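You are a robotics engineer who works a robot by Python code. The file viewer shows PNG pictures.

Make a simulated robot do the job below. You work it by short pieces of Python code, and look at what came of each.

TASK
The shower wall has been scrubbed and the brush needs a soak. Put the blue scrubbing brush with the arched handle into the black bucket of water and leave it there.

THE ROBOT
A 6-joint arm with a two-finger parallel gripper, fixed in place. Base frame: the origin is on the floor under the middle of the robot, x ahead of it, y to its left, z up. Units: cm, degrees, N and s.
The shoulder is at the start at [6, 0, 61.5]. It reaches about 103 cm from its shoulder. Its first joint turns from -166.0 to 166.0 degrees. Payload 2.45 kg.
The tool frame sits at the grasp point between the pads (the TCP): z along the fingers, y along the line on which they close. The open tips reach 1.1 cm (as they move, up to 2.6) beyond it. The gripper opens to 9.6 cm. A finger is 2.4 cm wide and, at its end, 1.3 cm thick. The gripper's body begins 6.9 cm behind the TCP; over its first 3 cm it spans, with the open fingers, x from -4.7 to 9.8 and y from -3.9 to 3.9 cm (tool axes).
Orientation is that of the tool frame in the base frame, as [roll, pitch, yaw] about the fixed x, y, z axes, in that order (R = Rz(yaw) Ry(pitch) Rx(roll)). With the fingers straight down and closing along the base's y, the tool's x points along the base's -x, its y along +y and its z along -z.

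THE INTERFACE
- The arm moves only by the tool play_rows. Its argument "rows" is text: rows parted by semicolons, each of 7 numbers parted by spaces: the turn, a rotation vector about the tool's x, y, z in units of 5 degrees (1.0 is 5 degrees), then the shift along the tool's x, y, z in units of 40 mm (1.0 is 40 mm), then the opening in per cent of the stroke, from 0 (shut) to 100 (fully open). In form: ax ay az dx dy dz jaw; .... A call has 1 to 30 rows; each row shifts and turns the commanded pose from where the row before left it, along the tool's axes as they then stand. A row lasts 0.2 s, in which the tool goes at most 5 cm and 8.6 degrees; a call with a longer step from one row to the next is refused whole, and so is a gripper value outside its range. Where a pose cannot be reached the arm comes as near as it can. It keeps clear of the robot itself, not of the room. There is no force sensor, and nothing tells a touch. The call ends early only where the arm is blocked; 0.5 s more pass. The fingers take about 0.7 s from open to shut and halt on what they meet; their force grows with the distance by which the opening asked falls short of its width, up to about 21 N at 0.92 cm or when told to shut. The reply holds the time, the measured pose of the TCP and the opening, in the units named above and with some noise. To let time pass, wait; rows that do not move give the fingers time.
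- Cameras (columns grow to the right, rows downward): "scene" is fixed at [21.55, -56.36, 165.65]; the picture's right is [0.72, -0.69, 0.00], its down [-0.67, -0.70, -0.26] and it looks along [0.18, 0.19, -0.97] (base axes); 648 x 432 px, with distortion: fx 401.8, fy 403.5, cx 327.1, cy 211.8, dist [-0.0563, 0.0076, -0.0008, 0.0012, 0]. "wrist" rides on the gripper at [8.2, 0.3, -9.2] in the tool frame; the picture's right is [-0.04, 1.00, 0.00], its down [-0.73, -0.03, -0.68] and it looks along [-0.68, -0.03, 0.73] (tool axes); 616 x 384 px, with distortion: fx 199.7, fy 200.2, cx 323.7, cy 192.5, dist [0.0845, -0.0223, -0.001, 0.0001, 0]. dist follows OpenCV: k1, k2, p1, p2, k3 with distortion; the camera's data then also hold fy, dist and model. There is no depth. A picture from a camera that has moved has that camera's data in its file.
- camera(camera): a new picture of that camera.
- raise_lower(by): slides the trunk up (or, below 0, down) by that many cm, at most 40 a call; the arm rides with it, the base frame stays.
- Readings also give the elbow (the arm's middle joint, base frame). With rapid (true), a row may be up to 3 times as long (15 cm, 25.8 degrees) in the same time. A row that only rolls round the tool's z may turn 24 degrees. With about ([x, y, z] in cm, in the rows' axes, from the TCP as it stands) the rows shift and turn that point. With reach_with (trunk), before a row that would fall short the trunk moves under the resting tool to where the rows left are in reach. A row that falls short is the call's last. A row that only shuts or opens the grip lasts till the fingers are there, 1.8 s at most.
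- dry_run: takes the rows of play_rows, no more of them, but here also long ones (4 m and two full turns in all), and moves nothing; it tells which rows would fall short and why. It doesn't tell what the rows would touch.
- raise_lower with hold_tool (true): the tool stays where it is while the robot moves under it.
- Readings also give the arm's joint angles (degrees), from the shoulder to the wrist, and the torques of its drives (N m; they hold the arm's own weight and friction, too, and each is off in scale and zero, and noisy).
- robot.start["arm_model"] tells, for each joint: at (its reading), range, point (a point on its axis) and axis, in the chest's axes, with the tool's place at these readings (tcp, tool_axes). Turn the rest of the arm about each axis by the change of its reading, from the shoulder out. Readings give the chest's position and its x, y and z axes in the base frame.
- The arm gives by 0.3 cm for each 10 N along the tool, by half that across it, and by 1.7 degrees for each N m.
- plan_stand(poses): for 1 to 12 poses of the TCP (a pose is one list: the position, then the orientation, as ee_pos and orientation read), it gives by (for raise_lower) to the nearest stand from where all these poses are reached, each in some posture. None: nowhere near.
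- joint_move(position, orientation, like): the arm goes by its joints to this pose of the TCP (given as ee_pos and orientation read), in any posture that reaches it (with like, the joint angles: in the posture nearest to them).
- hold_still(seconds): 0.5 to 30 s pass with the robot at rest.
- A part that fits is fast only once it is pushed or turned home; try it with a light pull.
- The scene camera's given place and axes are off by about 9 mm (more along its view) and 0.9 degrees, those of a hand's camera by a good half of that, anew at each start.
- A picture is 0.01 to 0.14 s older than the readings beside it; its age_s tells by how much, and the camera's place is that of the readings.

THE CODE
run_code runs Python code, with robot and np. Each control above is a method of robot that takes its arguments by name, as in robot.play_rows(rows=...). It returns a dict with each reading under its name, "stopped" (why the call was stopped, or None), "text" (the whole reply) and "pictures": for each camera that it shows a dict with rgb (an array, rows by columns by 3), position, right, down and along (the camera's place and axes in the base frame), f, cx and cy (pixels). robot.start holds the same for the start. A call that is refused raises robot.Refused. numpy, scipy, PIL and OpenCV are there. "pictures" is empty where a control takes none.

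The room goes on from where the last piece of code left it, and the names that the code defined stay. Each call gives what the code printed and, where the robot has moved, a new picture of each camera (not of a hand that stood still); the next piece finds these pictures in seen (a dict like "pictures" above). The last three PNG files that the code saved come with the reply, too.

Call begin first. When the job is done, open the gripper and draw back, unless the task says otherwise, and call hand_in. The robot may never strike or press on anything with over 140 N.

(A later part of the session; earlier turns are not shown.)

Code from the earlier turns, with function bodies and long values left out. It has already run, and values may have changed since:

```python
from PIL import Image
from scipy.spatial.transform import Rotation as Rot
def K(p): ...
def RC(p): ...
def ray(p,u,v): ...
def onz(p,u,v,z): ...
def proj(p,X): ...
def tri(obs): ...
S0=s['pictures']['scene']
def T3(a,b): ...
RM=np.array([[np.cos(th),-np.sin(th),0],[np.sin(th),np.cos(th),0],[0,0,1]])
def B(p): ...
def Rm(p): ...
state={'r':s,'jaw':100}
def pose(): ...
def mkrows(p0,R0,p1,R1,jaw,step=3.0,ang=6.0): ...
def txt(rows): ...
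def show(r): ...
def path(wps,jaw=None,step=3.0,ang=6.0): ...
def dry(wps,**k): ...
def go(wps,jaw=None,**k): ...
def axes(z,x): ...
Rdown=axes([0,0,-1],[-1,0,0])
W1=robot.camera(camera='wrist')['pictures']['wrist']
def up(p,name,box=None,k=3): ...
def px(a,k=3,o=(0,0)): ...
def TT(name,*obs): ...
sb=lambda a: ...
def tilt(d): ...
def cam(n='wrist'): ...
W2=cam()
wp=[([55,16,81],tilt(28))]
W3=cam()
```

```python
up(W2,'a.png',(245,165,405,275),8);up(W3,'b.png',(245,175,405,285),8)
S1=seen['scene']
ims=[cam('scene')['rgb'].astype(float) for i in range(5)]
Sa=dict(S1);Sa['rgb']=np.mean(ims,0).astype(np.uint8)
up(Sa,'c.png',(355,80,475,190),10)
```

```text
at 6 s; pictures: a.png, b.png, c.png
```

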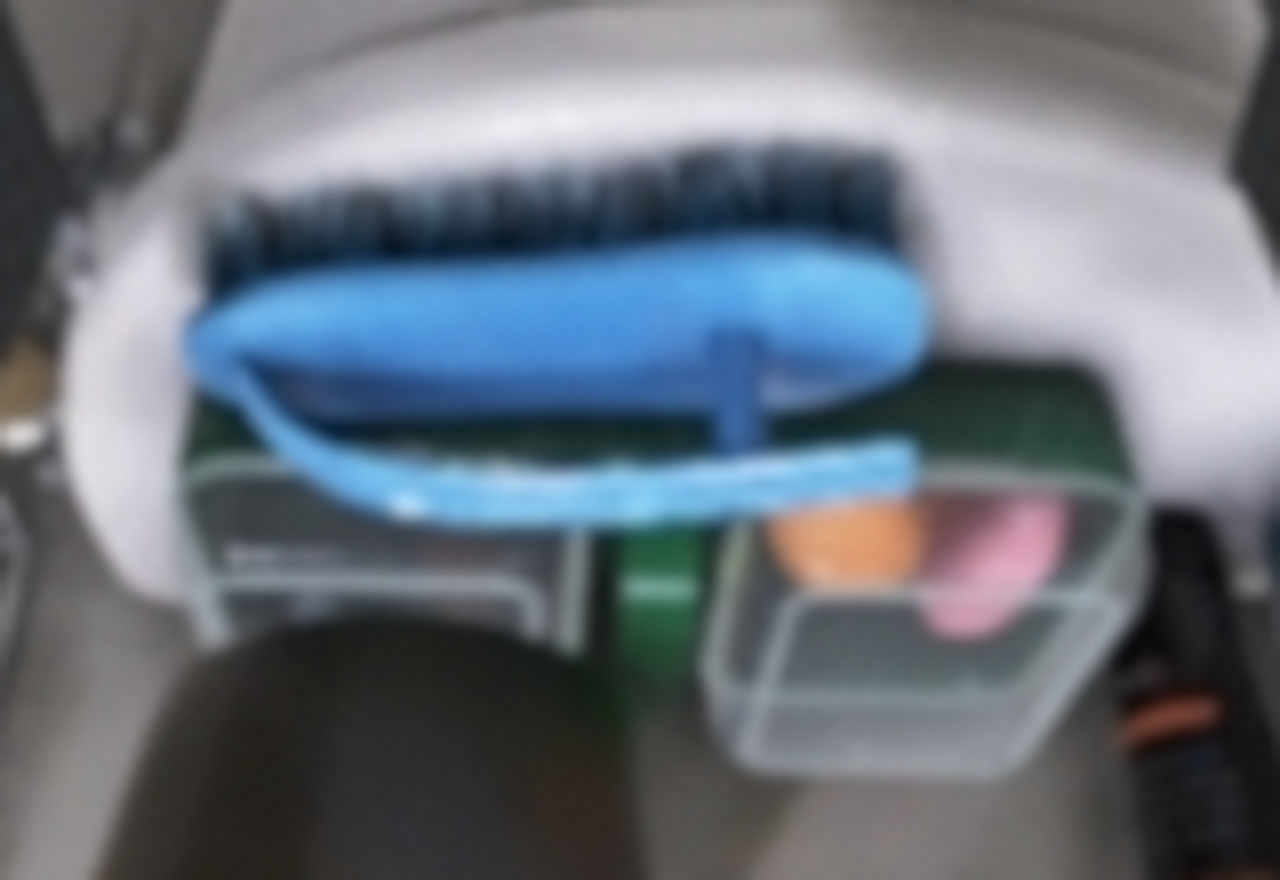

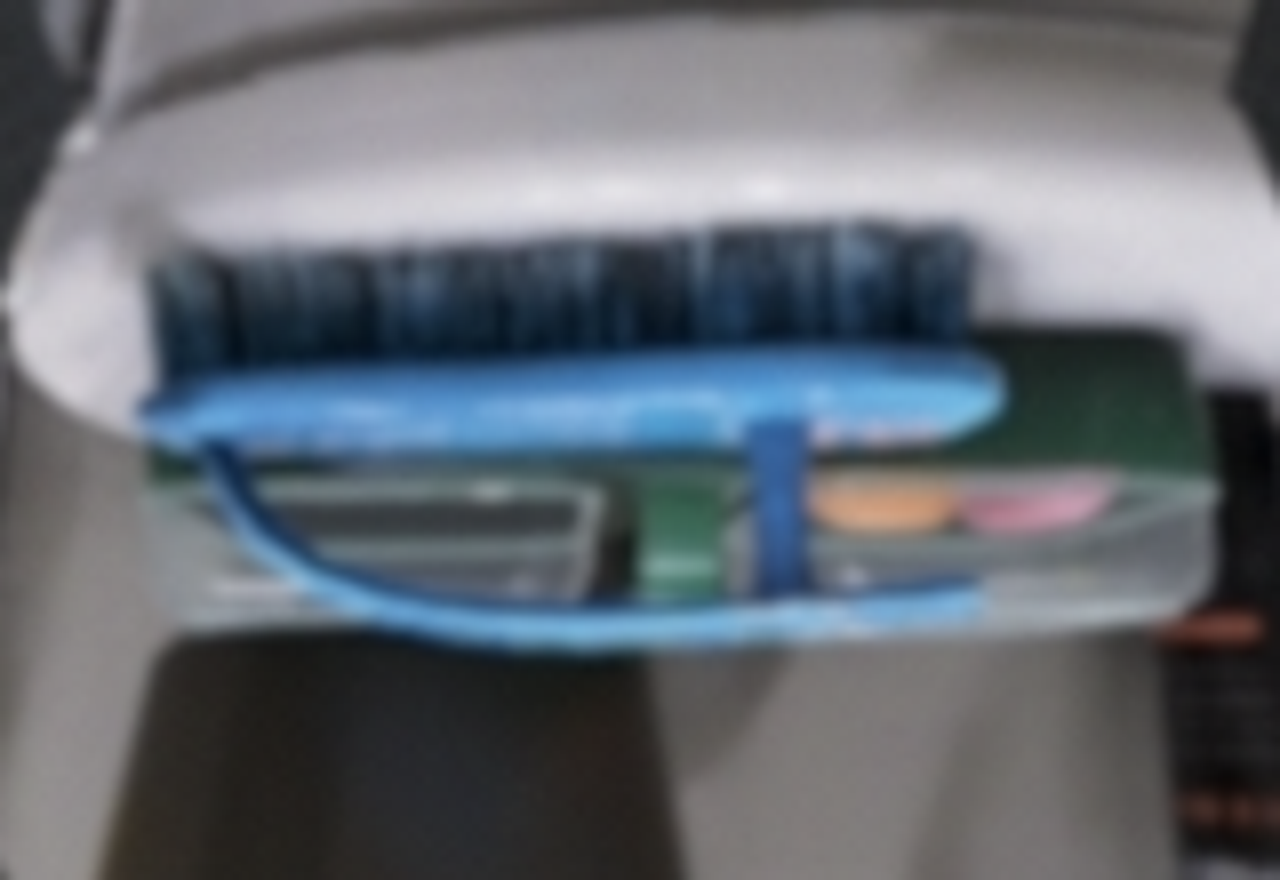

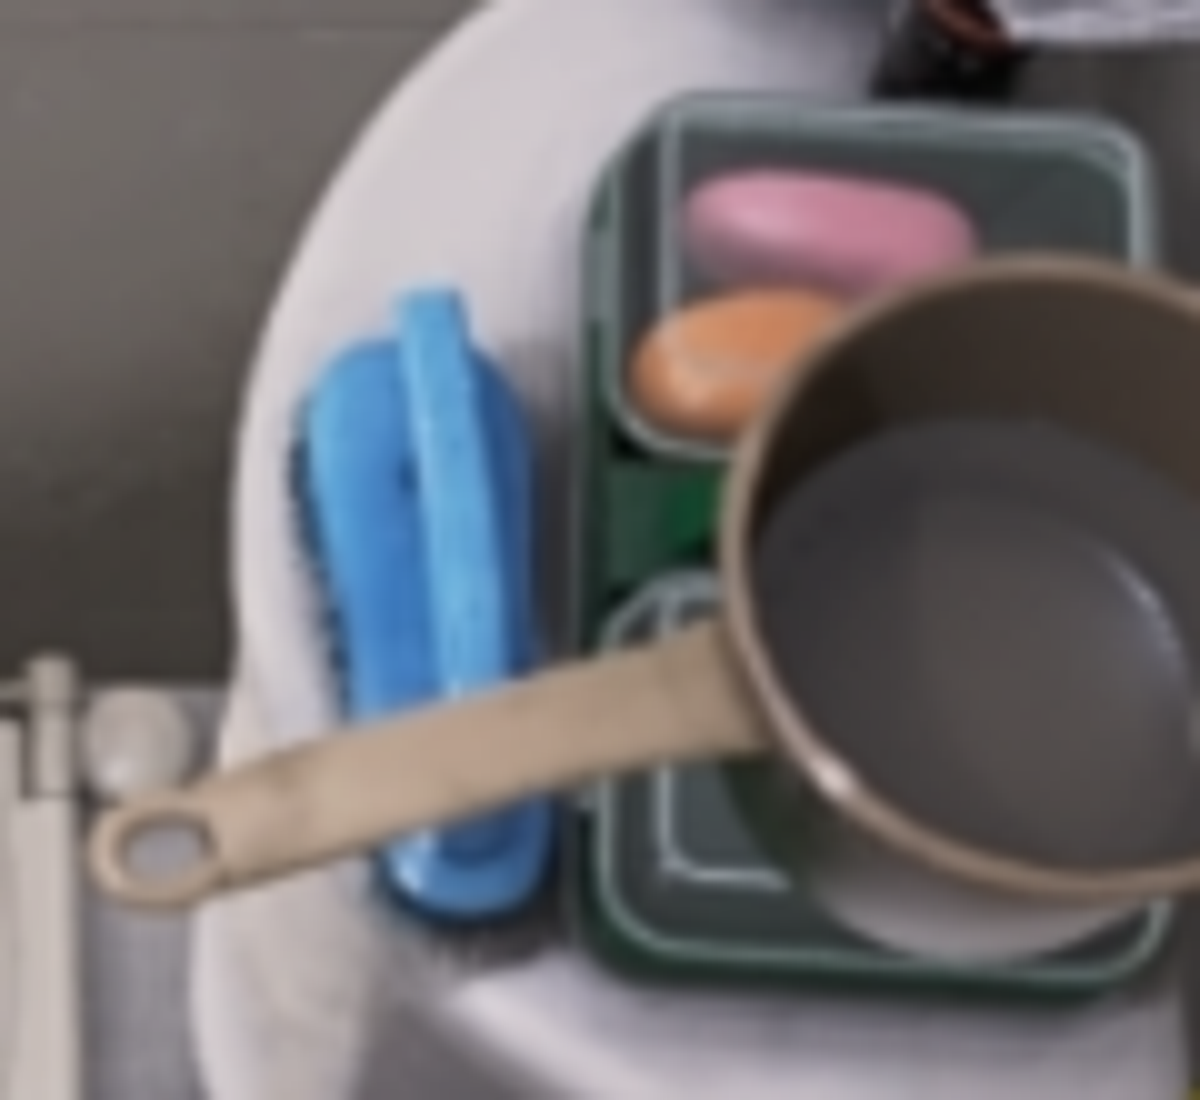

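```python
w1=lambda a:(W1,px(a,8,(280,180)));w2=lambda a:(W2,px(a,8,(245,165)));w3=lambda a:(W3,px(a,8,(245,175)));sc=lambda a:(Sa,px(a,10,(355,80)))
TT('free end (all)',w1((947,478)),w2((915,465)),w3((985,597)),sc((428,293)))
TT('free end (wrist)',w1((947,478)),w2((915,465)),w3((985,597)))
TT('near tip (all)',w1((372,392)),w2((186,345)),w3((138,412)),sc((470,912)))
TT('near tip (wrist)',w1((372,392)),w2((186,345)),w3((138,412)))
TT('far tip (wrist)',w1((935,360)),w2((930,308)),w3((1005,388)))
TT('post base',w1((797,365)),w2((737,335)),w3((778,422)))
TT('arch top',w2((540,495)),w3((560,632)),sc((470,640)))
TT('bristle far',w1((900,245)),w2((893,155)),w3((972,232)))
TT('orange',w1((845,560)),w2((845,540)),sc((740,360)))
TT('dipper tip',(W1,px((905,755))),(W2,px((517,795))),sc((92,860)))
TT('dipper root',(W2,px((838,862))),sc((720,625)))
for z in (91,92.5,94):
    print(z,[Rm(onz(Sa,*px(a,10,(355,80)),z)) for a in [(720,520),(1040,255),(720,625),(770,745),(800,350),(400,720)]])
for z in (80,82): print(z,[Rm(onz(Sa,*px(a,10,(355,80)),z)) for a in [(585,250),(585,850),(305,420),(530,450),(370,830),(550,850)]])
```

```text
free end (all) [70.53 21.04 83.67] [0.3  0.08 0.25 0.46]
free end (wrist) [70.06 21.07 83.91] [0.14 0.16 0.05]
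near tip (all) [71.34  6.88 80.17] [0.19 0.29 0.14 0.15]
near tip (wrist) [70.74  7.02 80.45] [0.16 0.17 0.05]
far tip (wrist) [69.72 21.66 80.67] [0.05 0.1  0.06]
post base [69.28 17.93 81.25] [0.14 0.2  0.07]
arch top [71.36 13.5  83.58] [0.48 0.97 1.36]
bristle far [67.6  20.96 78.59] [0.01 0.06 0.07]
orange [78.34 20.45 81.17] [0.19 0.07 0.19]
dipper tip [61.54  3.52 91.78] [0.39 0.44 0.28]
dipper root [74.8   9.1  90.97] [0.11 0.11]
91 [array([74.9 , 11.29, 91.  ]), array([82.04, 17.39, 91.  ]), array([74.75,  8.96, 91.  ]), array([75.58,  6.36, 91.  ]), array([76.83, 15.15, 91.  ]), array([68.15,  6.87, 91.  ])]
92.5 [array([74.49, 10.55, 92.5 ]), array([81.49, 16.53, 92.5 ]), array([74.34,  8.27, 92.5 ]), array([75.16,  5.72, 92.5 ]), array([76.38, 14.33, 92.5 ]), array([67.88,  6.21, 92.5 ])]
94 [array([74.09,  9.81, 94.  ]), array([80.94, 15.66, 94.  ]), array([73.94,  7.58, 94.  ]), array([74.74,  5.07, 94.  ]), array([75.94, 13.51, 94.  ]), array([67.61,  5.56, 94.  ])]
80 [array([75.12, 23.76, 80.  ]), array([74.24,  8.47, 80.  ]), array([68.24, 19.24, 80.  ]), array([73.51, 18.49, 80.  ]), array([69.33,  8.94, 80.  ]), array([73.44,  8.47, 80.  ])]
82 [array([74.64, 22.61, 82.  ]), array([73.78,  7.67, 82.  ]), array([67.92, 18.2 , 82.  ]), array([73.07, 17.46, 82.  ]), array([68.99,  8.13, 82.  ]), array([73.  ,  7.67, 82.  ])]
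at 6 s; pictures: none, as the robot has not moved
```

```python
def Rg(al,be,yaw=3.5):
    R0=axes([0,0,-1],[0,1,0])
    return Rot.from_euler('z',yaw,degrees=True).as_matrix()@Rot.from_euler('y',-al,degrees=True).as_matrix()@Rot.from_euler('x',-be,degrees=True).as_matrix()@R0
RG=Rg(13,12);print(RG)
G=np.array([70.3,15.8,84.8])
pre=G-RG[:,2]*7
print(pre)
dry([([55,19,92],RG),(pre,RG),(G,RG),(G+[0,0,2],RG)])
print(robot.plan_stand(poses=[list(B(p))+list(Rot.from_matrix(RM@RG).as_euler('xyz',degrees=True)) for p in (pre,G)])['text'])
```

```text
[[-0.01  0.97  0.23]
 [ 0.98  0.06 -0.19]
 [-0.2   0.22 -0.95]]
[68.67 17.16 91.47]
every row is in reach
by: None
at 6 s; pictures: scene, wrist
```

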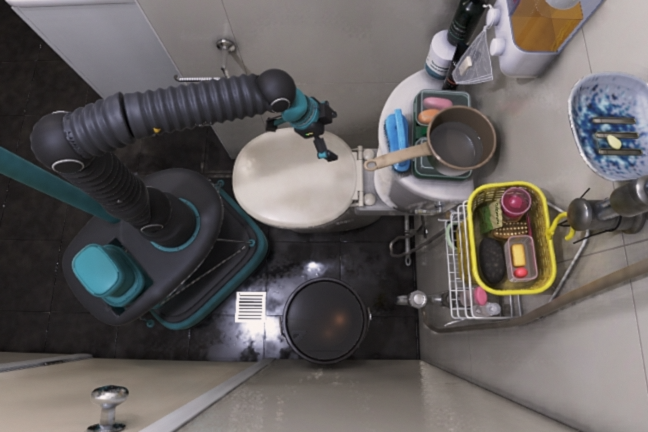

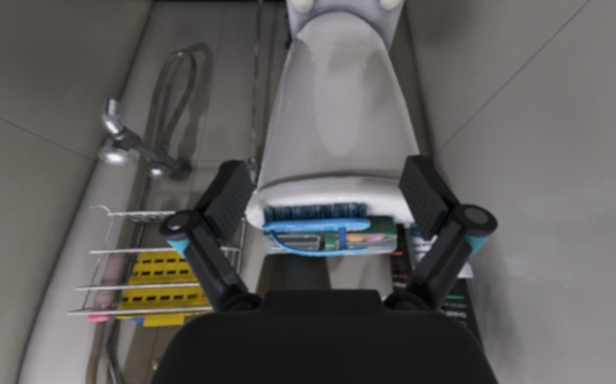

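```python
RG=Rg(17,12)
wp=[([55,19,91],RG)]
dry(wp); r=go(wp,jaw=45)
r=go([([63,19,90],RG)],step=2)
W4=cam();up(W4,'a.png')
```

```text
every row is in reach
t 9.5 room [55.26 18.96 91.  ] base [ 52.92 -24.75  91.  ] ori [162.4, 11.8, 45.6] w 4.36 stopped None
  q [20.7, 9.4, 0.0, 71.9, -17.5, 86.8, 111.0] tau [0.04, -16.94, 0.34, -11.73, -0.32, -0.32, -0.07] elbow room [ 14.27   8.37 101.97] trunk [-15.0, 0.0]
t 10.8 room [62.9  18.85 90.11] base [ 58.34 -30.13  90.11] ori [162.6, 11.2, 46.1] w 4.36 stopped None
  q [24.2, 20.6, 0.0, 57.7, -16.0, 88.6, 106.5] tau [-1.15, -23.0, 0.06, -11.42, -0.42, -0.43, -0.07] elbow room [21.79 10.5  98.92] trunk [-15.0, 0.0]
at 11 s; pictures: scene, wrist, a.png
```

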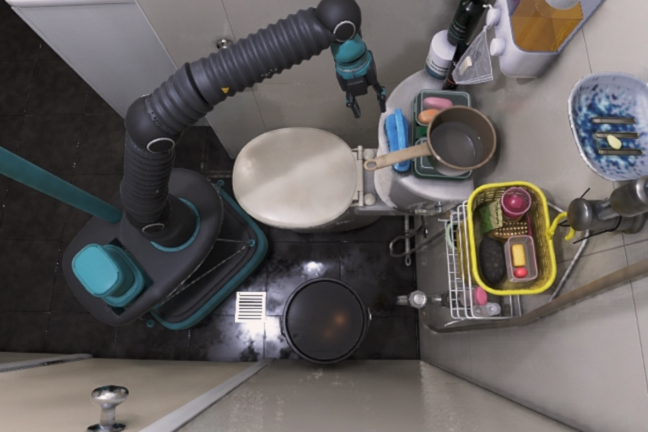

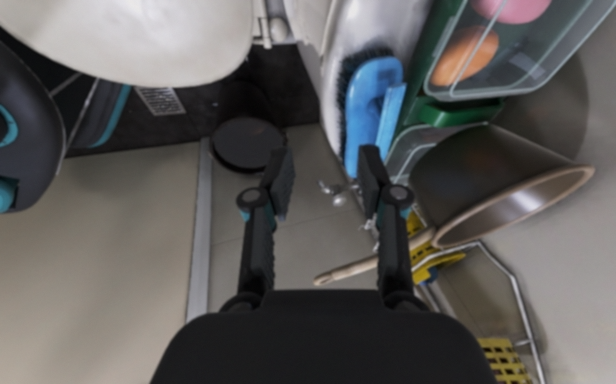

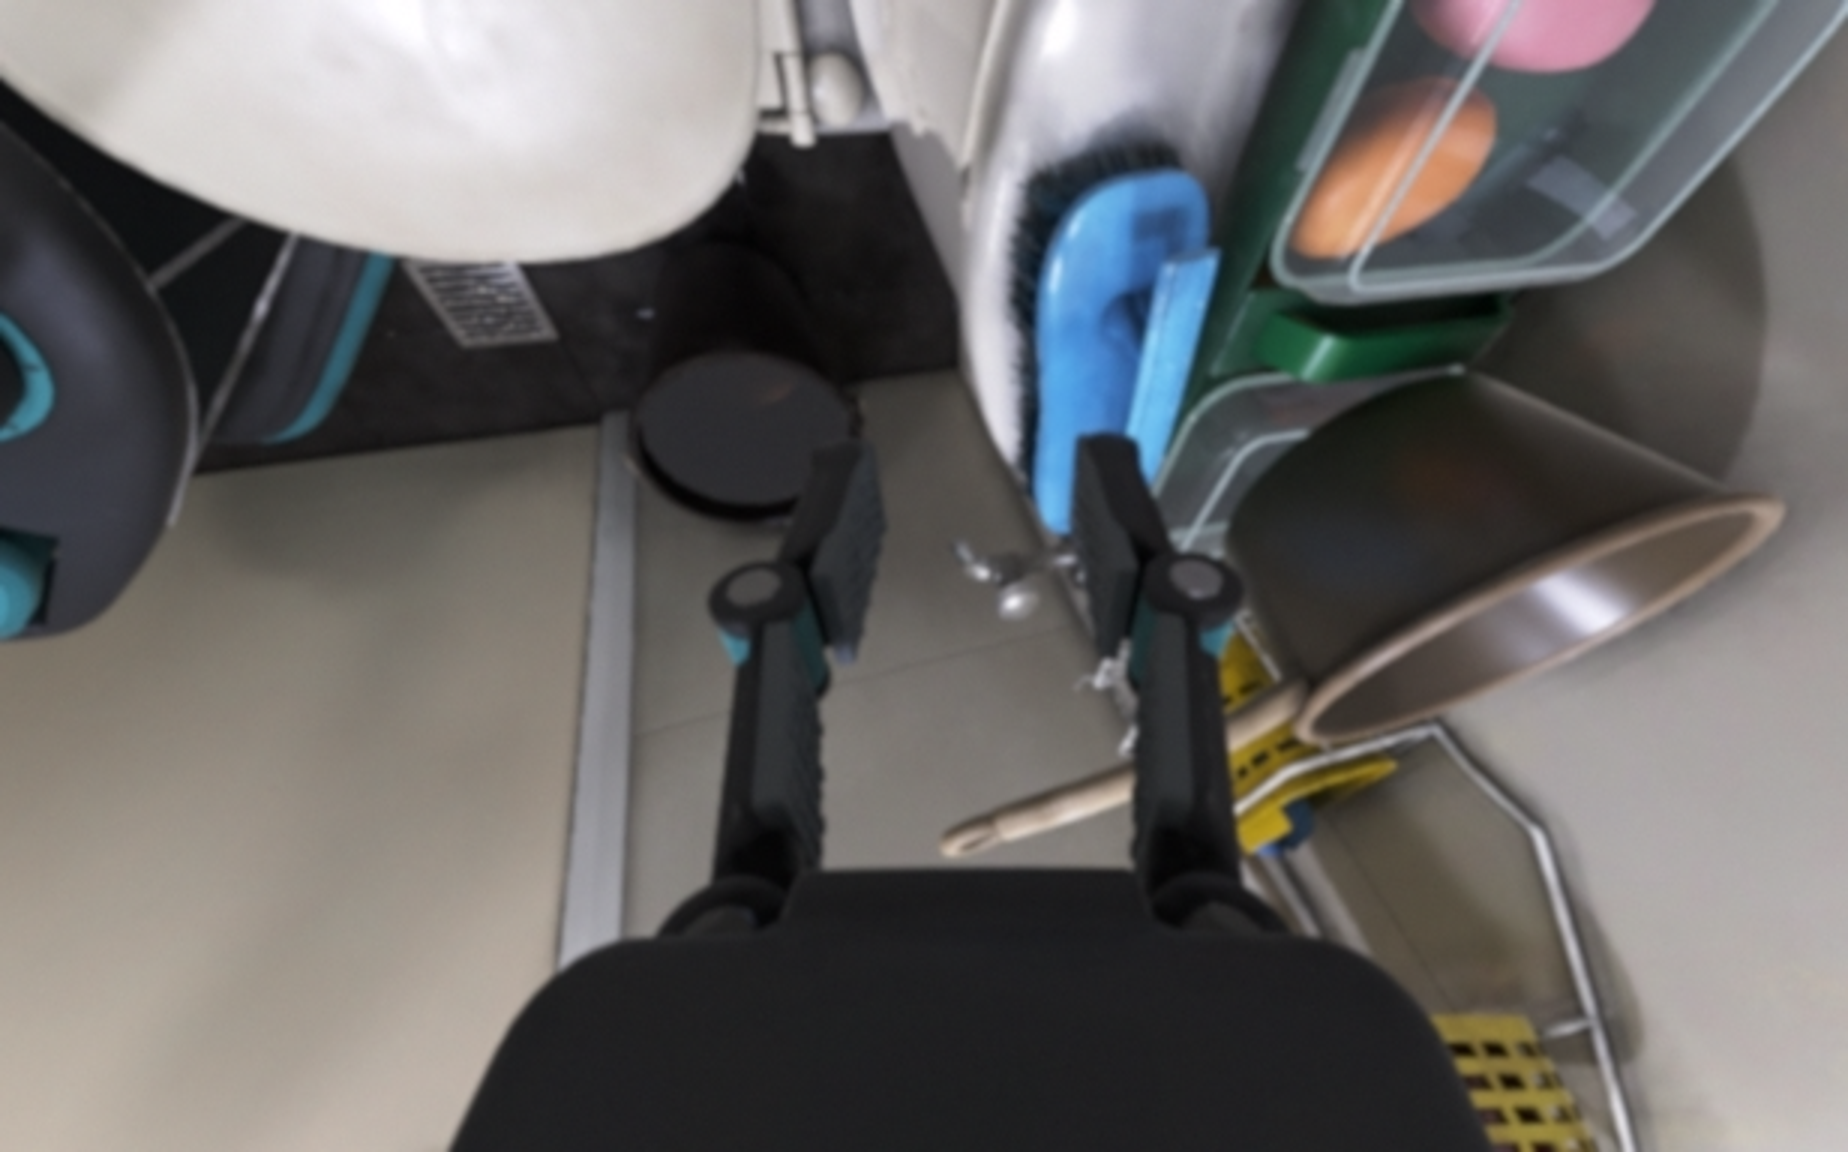

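```python
w4=lambda a:(W4,px(a))
TT('free end (wrist)',w1((947,478)),w2((915,465)),w3((985,597)),w4((1192,257)))
TT('free end (all)',w1((947,478)),w2((915,465)),w3((985,597)),w4((1192,257)),sc((428,293)))
TT('dipper tip',(W1,px((905,755))),(W2,px((517,795))),sc((92,860)),w4((942,848)))
TT('rim left',sc((720,560)),w4((1298,730)))
r=go([([68,17.5,89],RG)],step=1.5)
W5=cam();up(W5,'a.png')
```

```text
free end (wrist) [70.36 21.11 83.86] [0.17 0.21 0.06 0.21]
free end (all) [70.54 21.01 83.71] [0.33 0.11 0.24 0.16 0.45]
dipper tip [61.49  3.54 91.78] [0.38 0.43 0.33 0.08]
rim left [74.    9.22 92.99] [0.33 0.33]
t 12.1 room [68.1  17.72 89.03] base [ 61.29 -34.56  89.03] ori [162.7, 11.6, 46.2] w 4.36 stopped None
  q [26.8, 29.1, 0.0, 45.9, -15.8, 91.3, 103.1] tau [-1.12, -25.93, 0.18, -10.99, -0.42, -0.5, -0.03] elbow room [26.91 11.11 95.91] trunk [-15.0, 0.0]
at 12 s; pictures: scene, wrist, a.png
```

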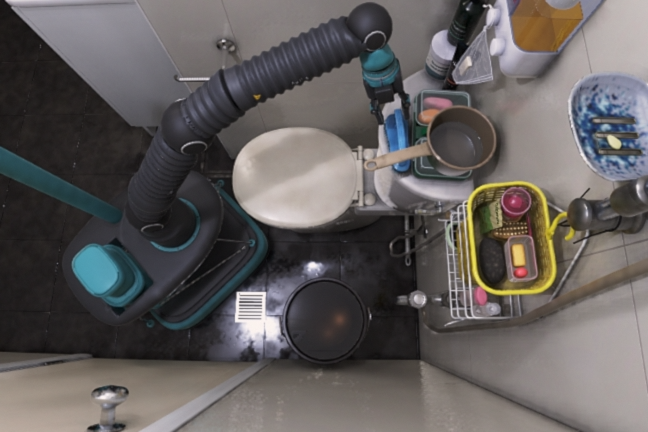

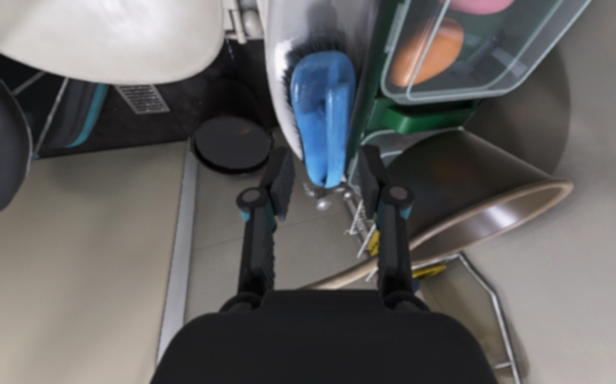

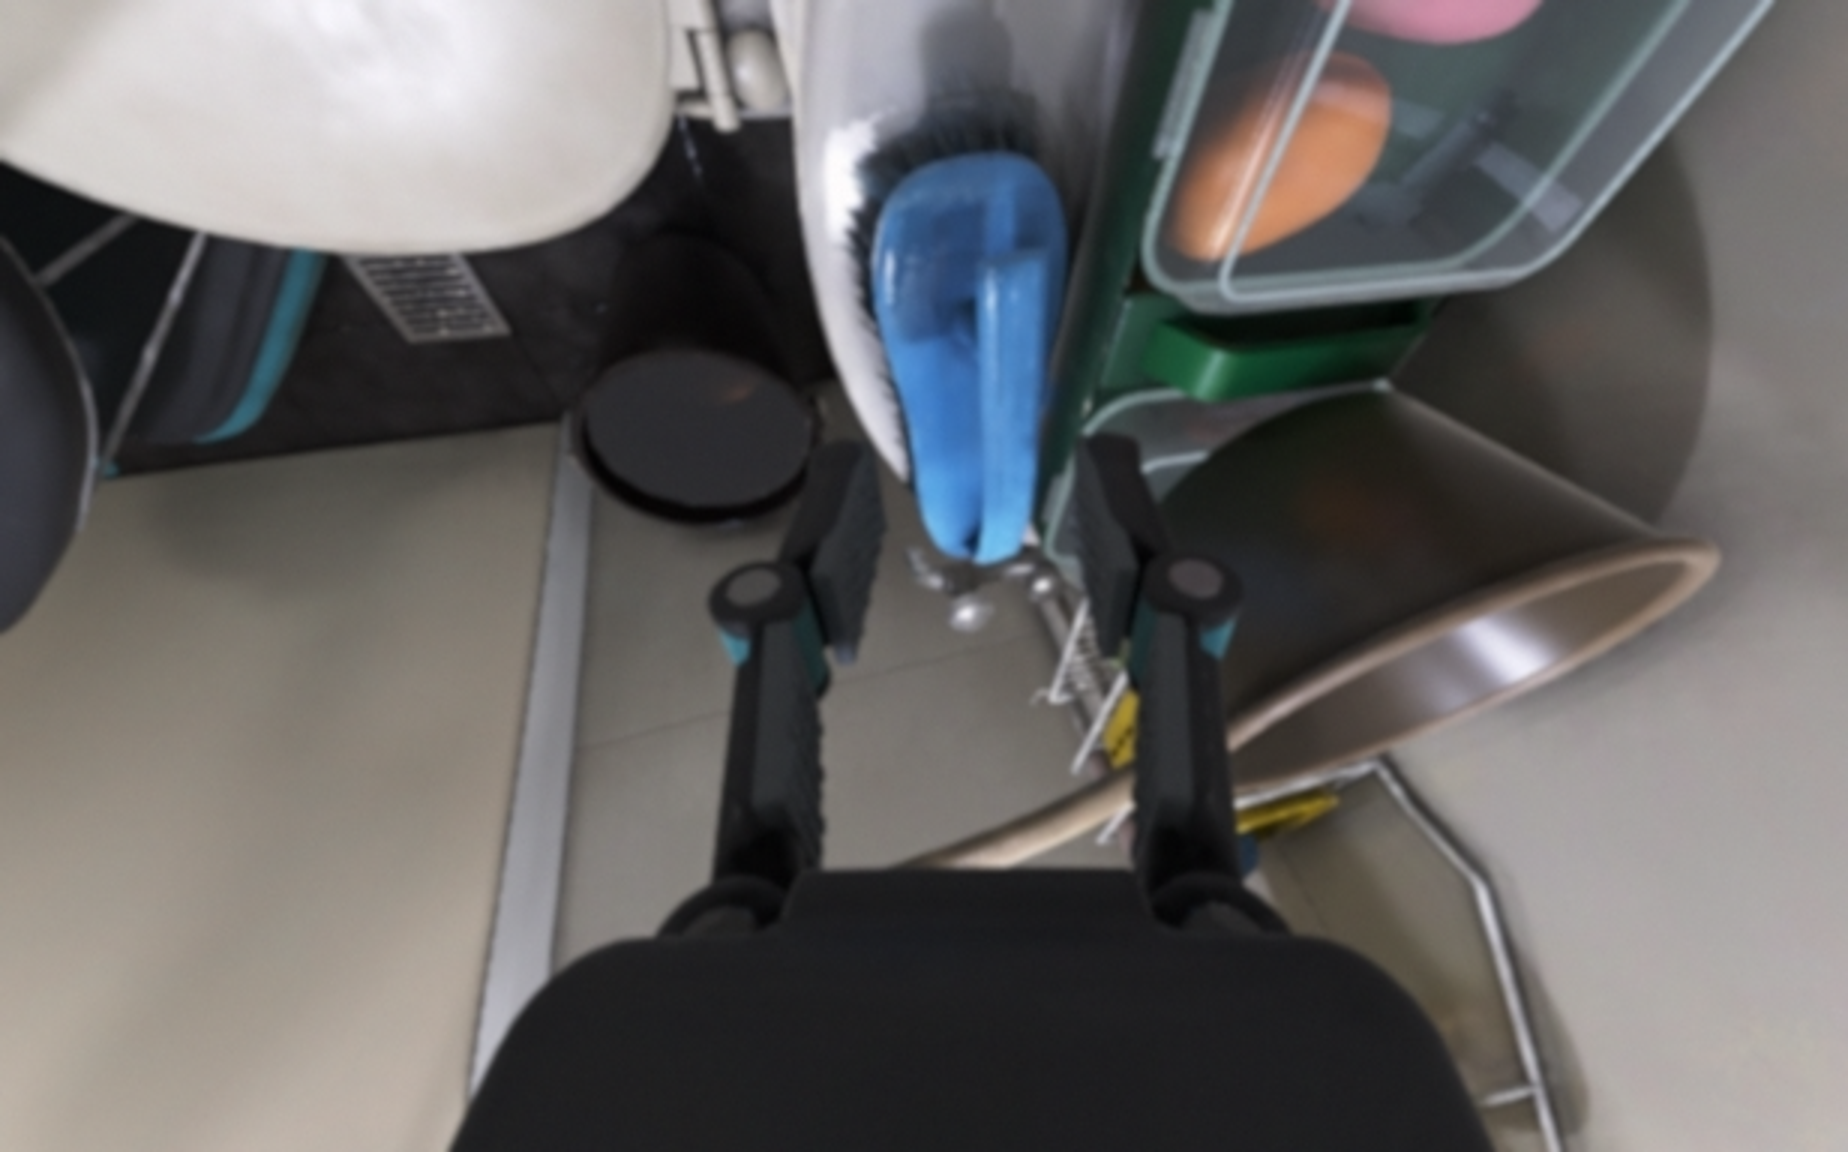

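```python
w5=lambda a:(W5,px(a))
TT('free end',w2((915,465)),w3((985,597)),w4((1192,257)),w5((1017,260)))
p,R=pose()
for q in [(1.2,-2.18,2.3),(1.2,2.18,2.3),(-1.2,-2.18,2.3),(-1.2,2.18,2.3),(0,0,0)]:
    print(q,proj(W5,p+R@np.array(q))*3+1)
for uv in [(1015,350),(1012,420),(1008,470),(1005,510)]:
    X=onz(W5,*px(uv),84.3);print(uv,Rm(X),R.T@(X-p))
print([Rm(onz(W5,*px(uv),84.3)) for uv in [(982,420),(1040,420)]])
o,d=ray(W3,*px((560,632),8,(245,175)));o=Rm(o);d=Rm(d);print('arch top',o+d*(70.7-o[0])/d[0])
o,d=ray(W3,*px((660,632),8,(245,175)));o=Rm(o);d=Rm(d);print('arch',o+d*(70.7-o[0])/d[0])
o,d=ray(W3,*px((660,425),8,(245,175)));o=Rm(o);d=Rm(d);print('back',o+d*(70.0-o[0])/d[0])
```

```text
free end [70.52 21.04 83.82] [0.2  0.17 0.12 0.08]
(1.2, -2.18, 2.3) [[874.77 457.36]]
(1.2, 2.18, 2.3) [[1072.58  450.25]]
(-1.2, -2.18, 2.3) [[889.71 541.68]]
(-1.2, 2.18, 2.3) [[1065.25  536.14]]
(0, 0, 0) [[975.45 564.2 ]]
(1015, 350) [70.53 19.18 84.3 ] [2.38 1.04 4.87]
(1012, 420) [70.62 17.14 84.3 ] [0.37 1.   5.29]
(1008, 470) [70.65 15.34 84.3 ] [-1.38  0.91  5.64]
(1005, 510) [70.67 13.64 84.3 ] [-3.05  0.83  5.97]
[array([69.78, 17.32, 84.3 ]), array([71.44, 16.95, 84.3 ])]
arch top [70.7  14.3  84.24]
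arch [70.7  15.93 84.28]
back [70.   16.04 81.06]
at 12 s; pictures: none, as the robot has not moved
```

```python
H=np.array([70.65,15.6,84.2]);G=H-0.8*RG[:,2];print(G)
wp=[(G-3*RG[:,2],RG),(G,RG)]
dry(wp);r=go(wp,step=0.8)
W6=cam();up(W6,'a.png');up(cam('scene'),'b.png',(340,40,510,200),6)
```

```text
[70.41 15.75 84.95]
every row is in reach
t 13.9 room [70.26 15.7  84.79] base [ 61.45 -37.51  84.79] ori [162.7, 11.7, 45.6] w 4.36 stopped None
  q [29.1, 29.7, 0.0, 51.3, -15.4, 85.0, 103.0] tau [-0.92, -27.39, -0.01, -11.52, -0.4, -0.48, -0.07] elbow room [28.05 10.25 95.38] trunk [-15.0, 0.0]
at 14 s; pictures: scene, wrist, a.png, b.png
```

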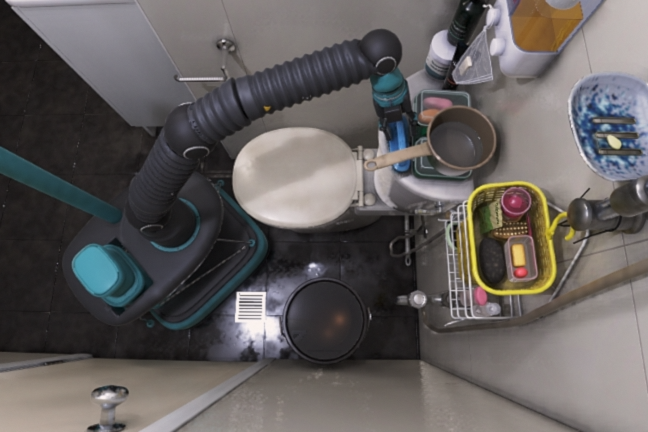

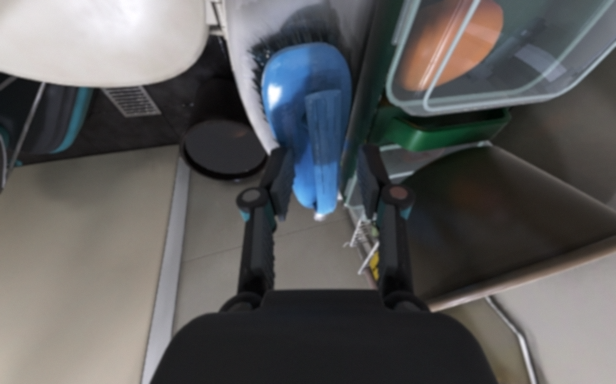

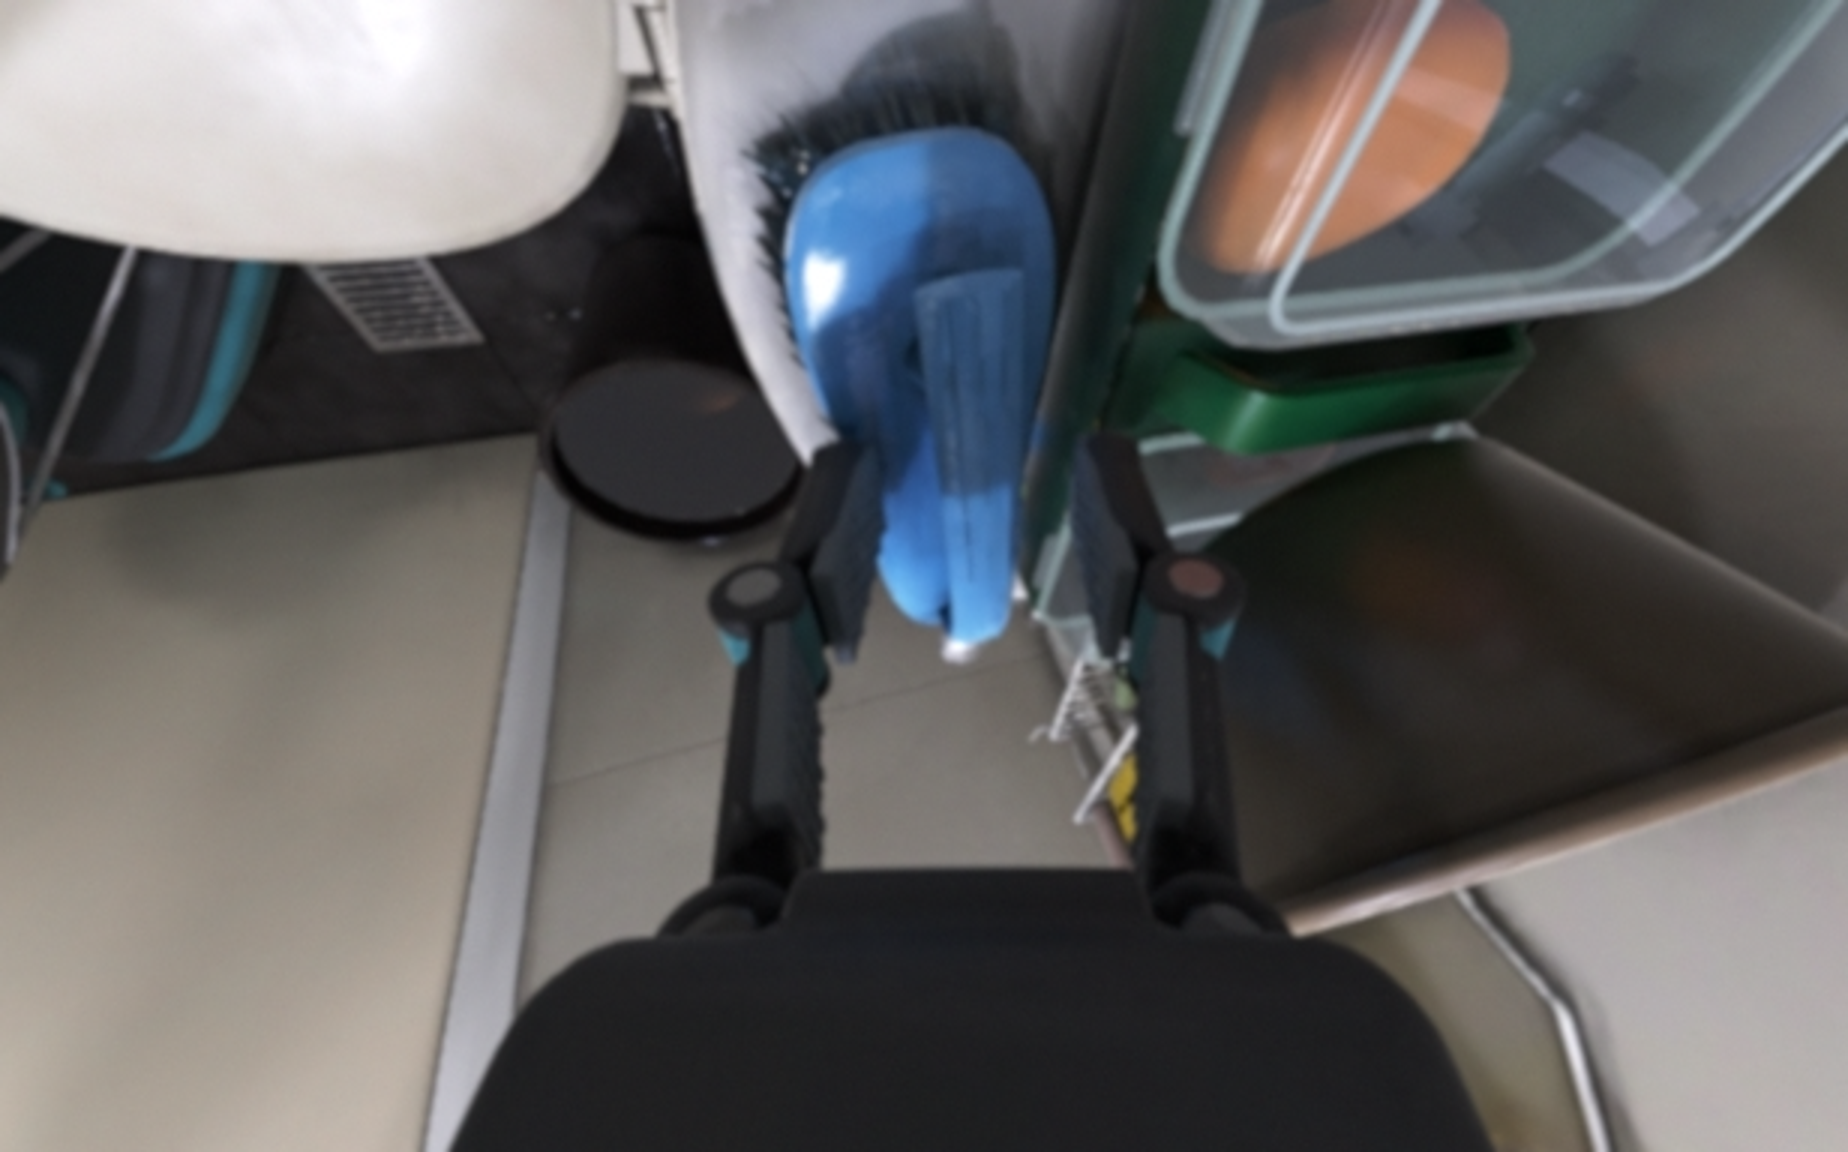

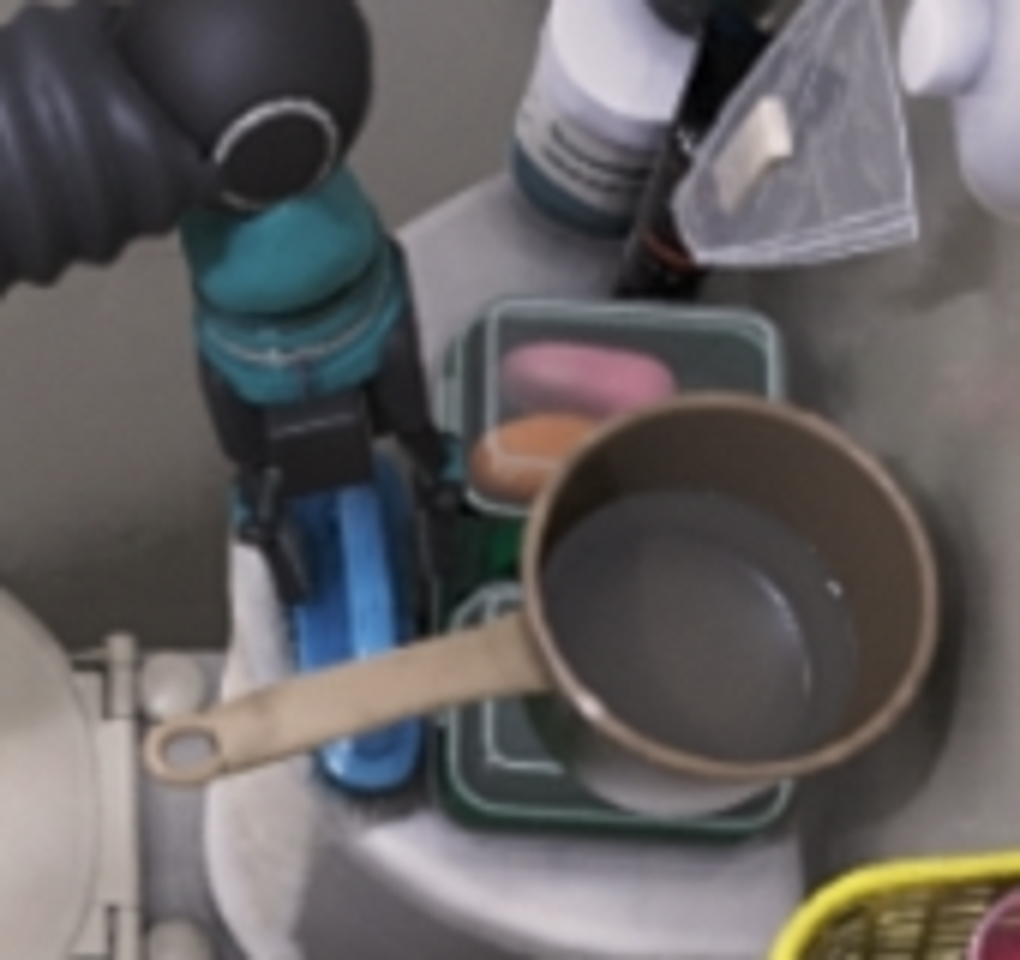

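```python
def jaws(seq):
    r=robot.play_rows(rows=txt([[0]*6+[j] for j in seq]));state['r']=r;state['jaw']=seq[-1];show(r);return r
jaws([35,27,21,16,10,0,0])
W7=cam();up(W7,'a.png');up(cam('scene'),'b.png',(340,40,510,200),6)
```

```text
t 16.9 room [70.29 15.72 84.82] base [ 61.48 -37.52  84.82] ori [162.7, 11.7, 45.6] w 1.65 stopped None
  q [29.1, 29.8, 0.0, 51.1, -15.4, 85.1, 103.0] tau [-0.44, -26.18, 0.1, -11.77, -0.35, -0.42, -0.06] elbow room [28.05 10.25 95.38] trunk [-15.0, 0.0]
at 17 s; pictures: scene, wrist, a.png, b.png
```

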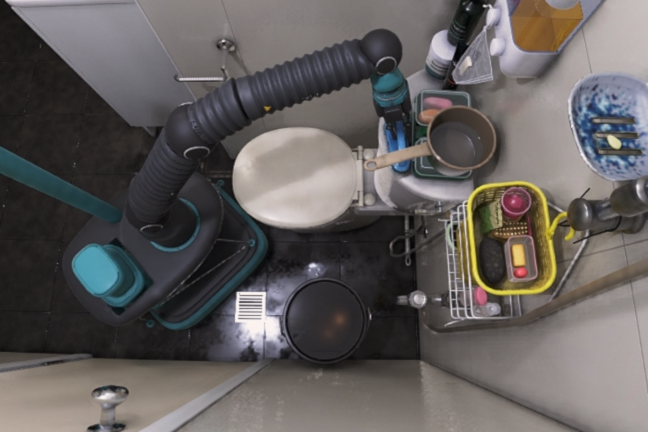

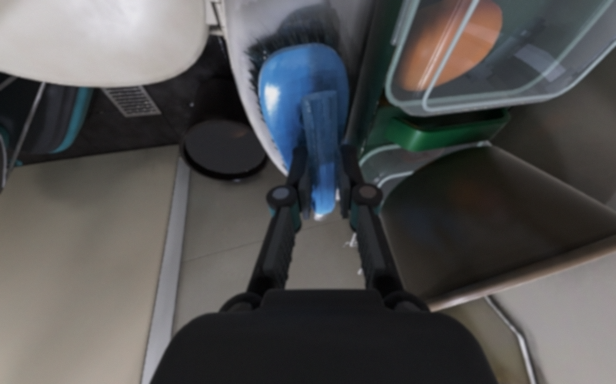

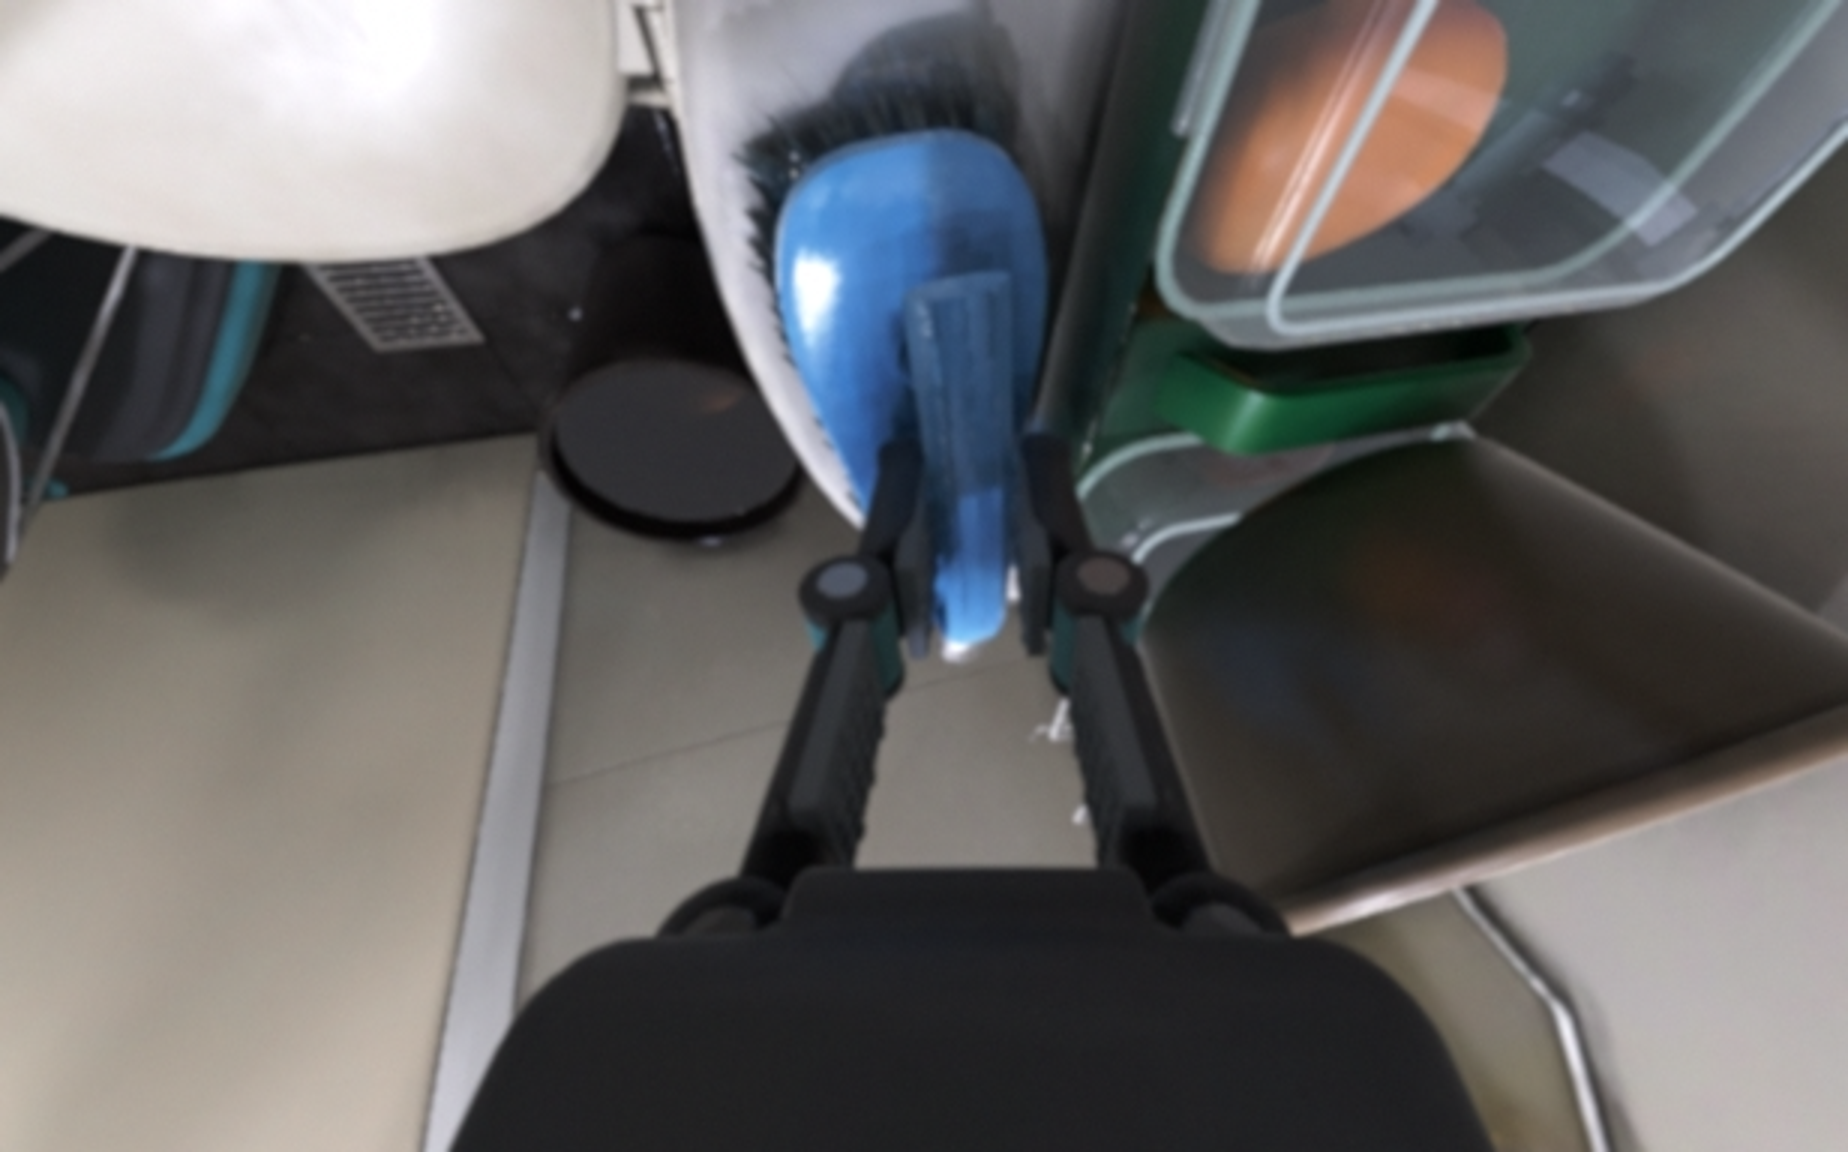

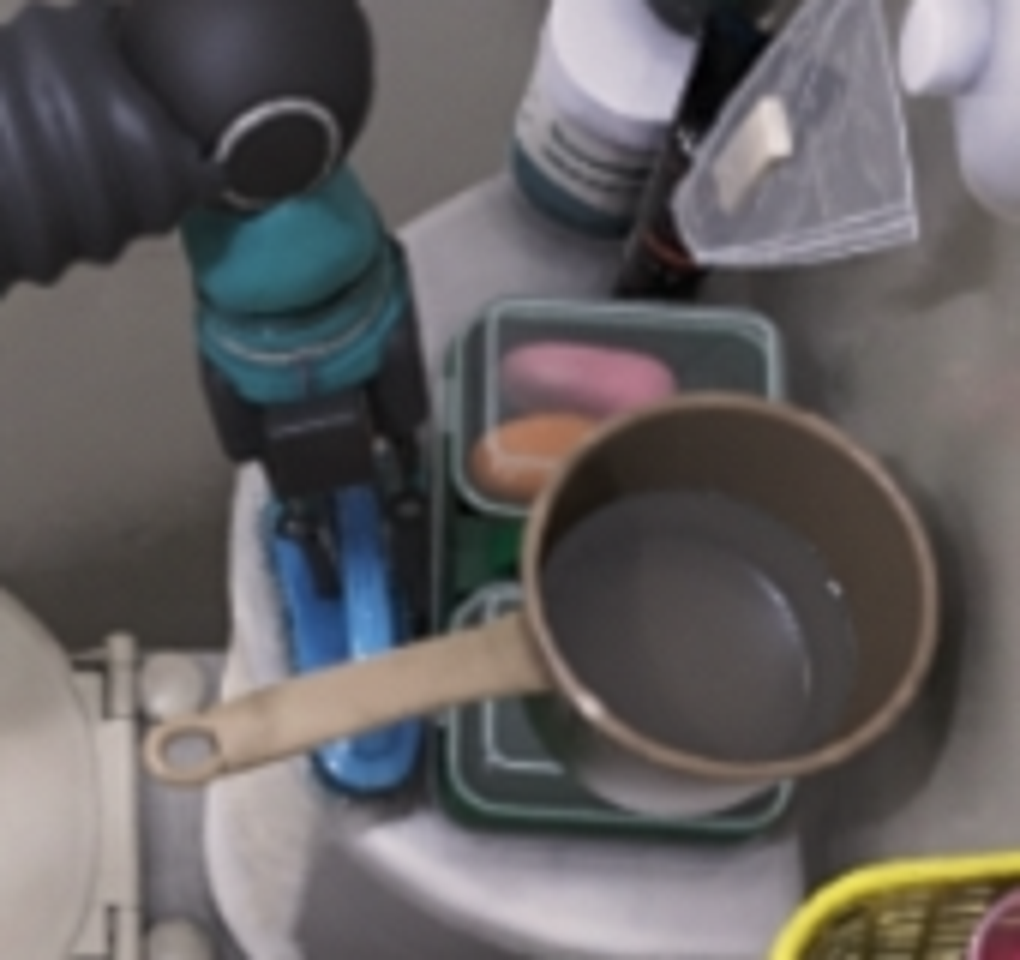

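```python
r=go([([69.2,16.4,87.0],RG)],step=0.5)
W8=cam();up(W8,'a.png');up(cam('scene'),'b.png',(340,40,510,200),6)
```

```text
t 18.6 room [69.16 16.34 87.11] base [ 61.1  -36.29  87.11] ori [162.7, 11.3, 46.1] w 1.65 stopped None
  q [28.4, 29.1, 0.0, 48.9, -14.9, 87.9, 102.4] tau [-0.92, -27.11, 0.04, -12.14, -0.43, -0.53, -0.05] elbow room [27.39 10.65 95.88] trunk [-15.0, 0.0]
at 19 s; pictures: scene, wrist, a.png, b.png
```

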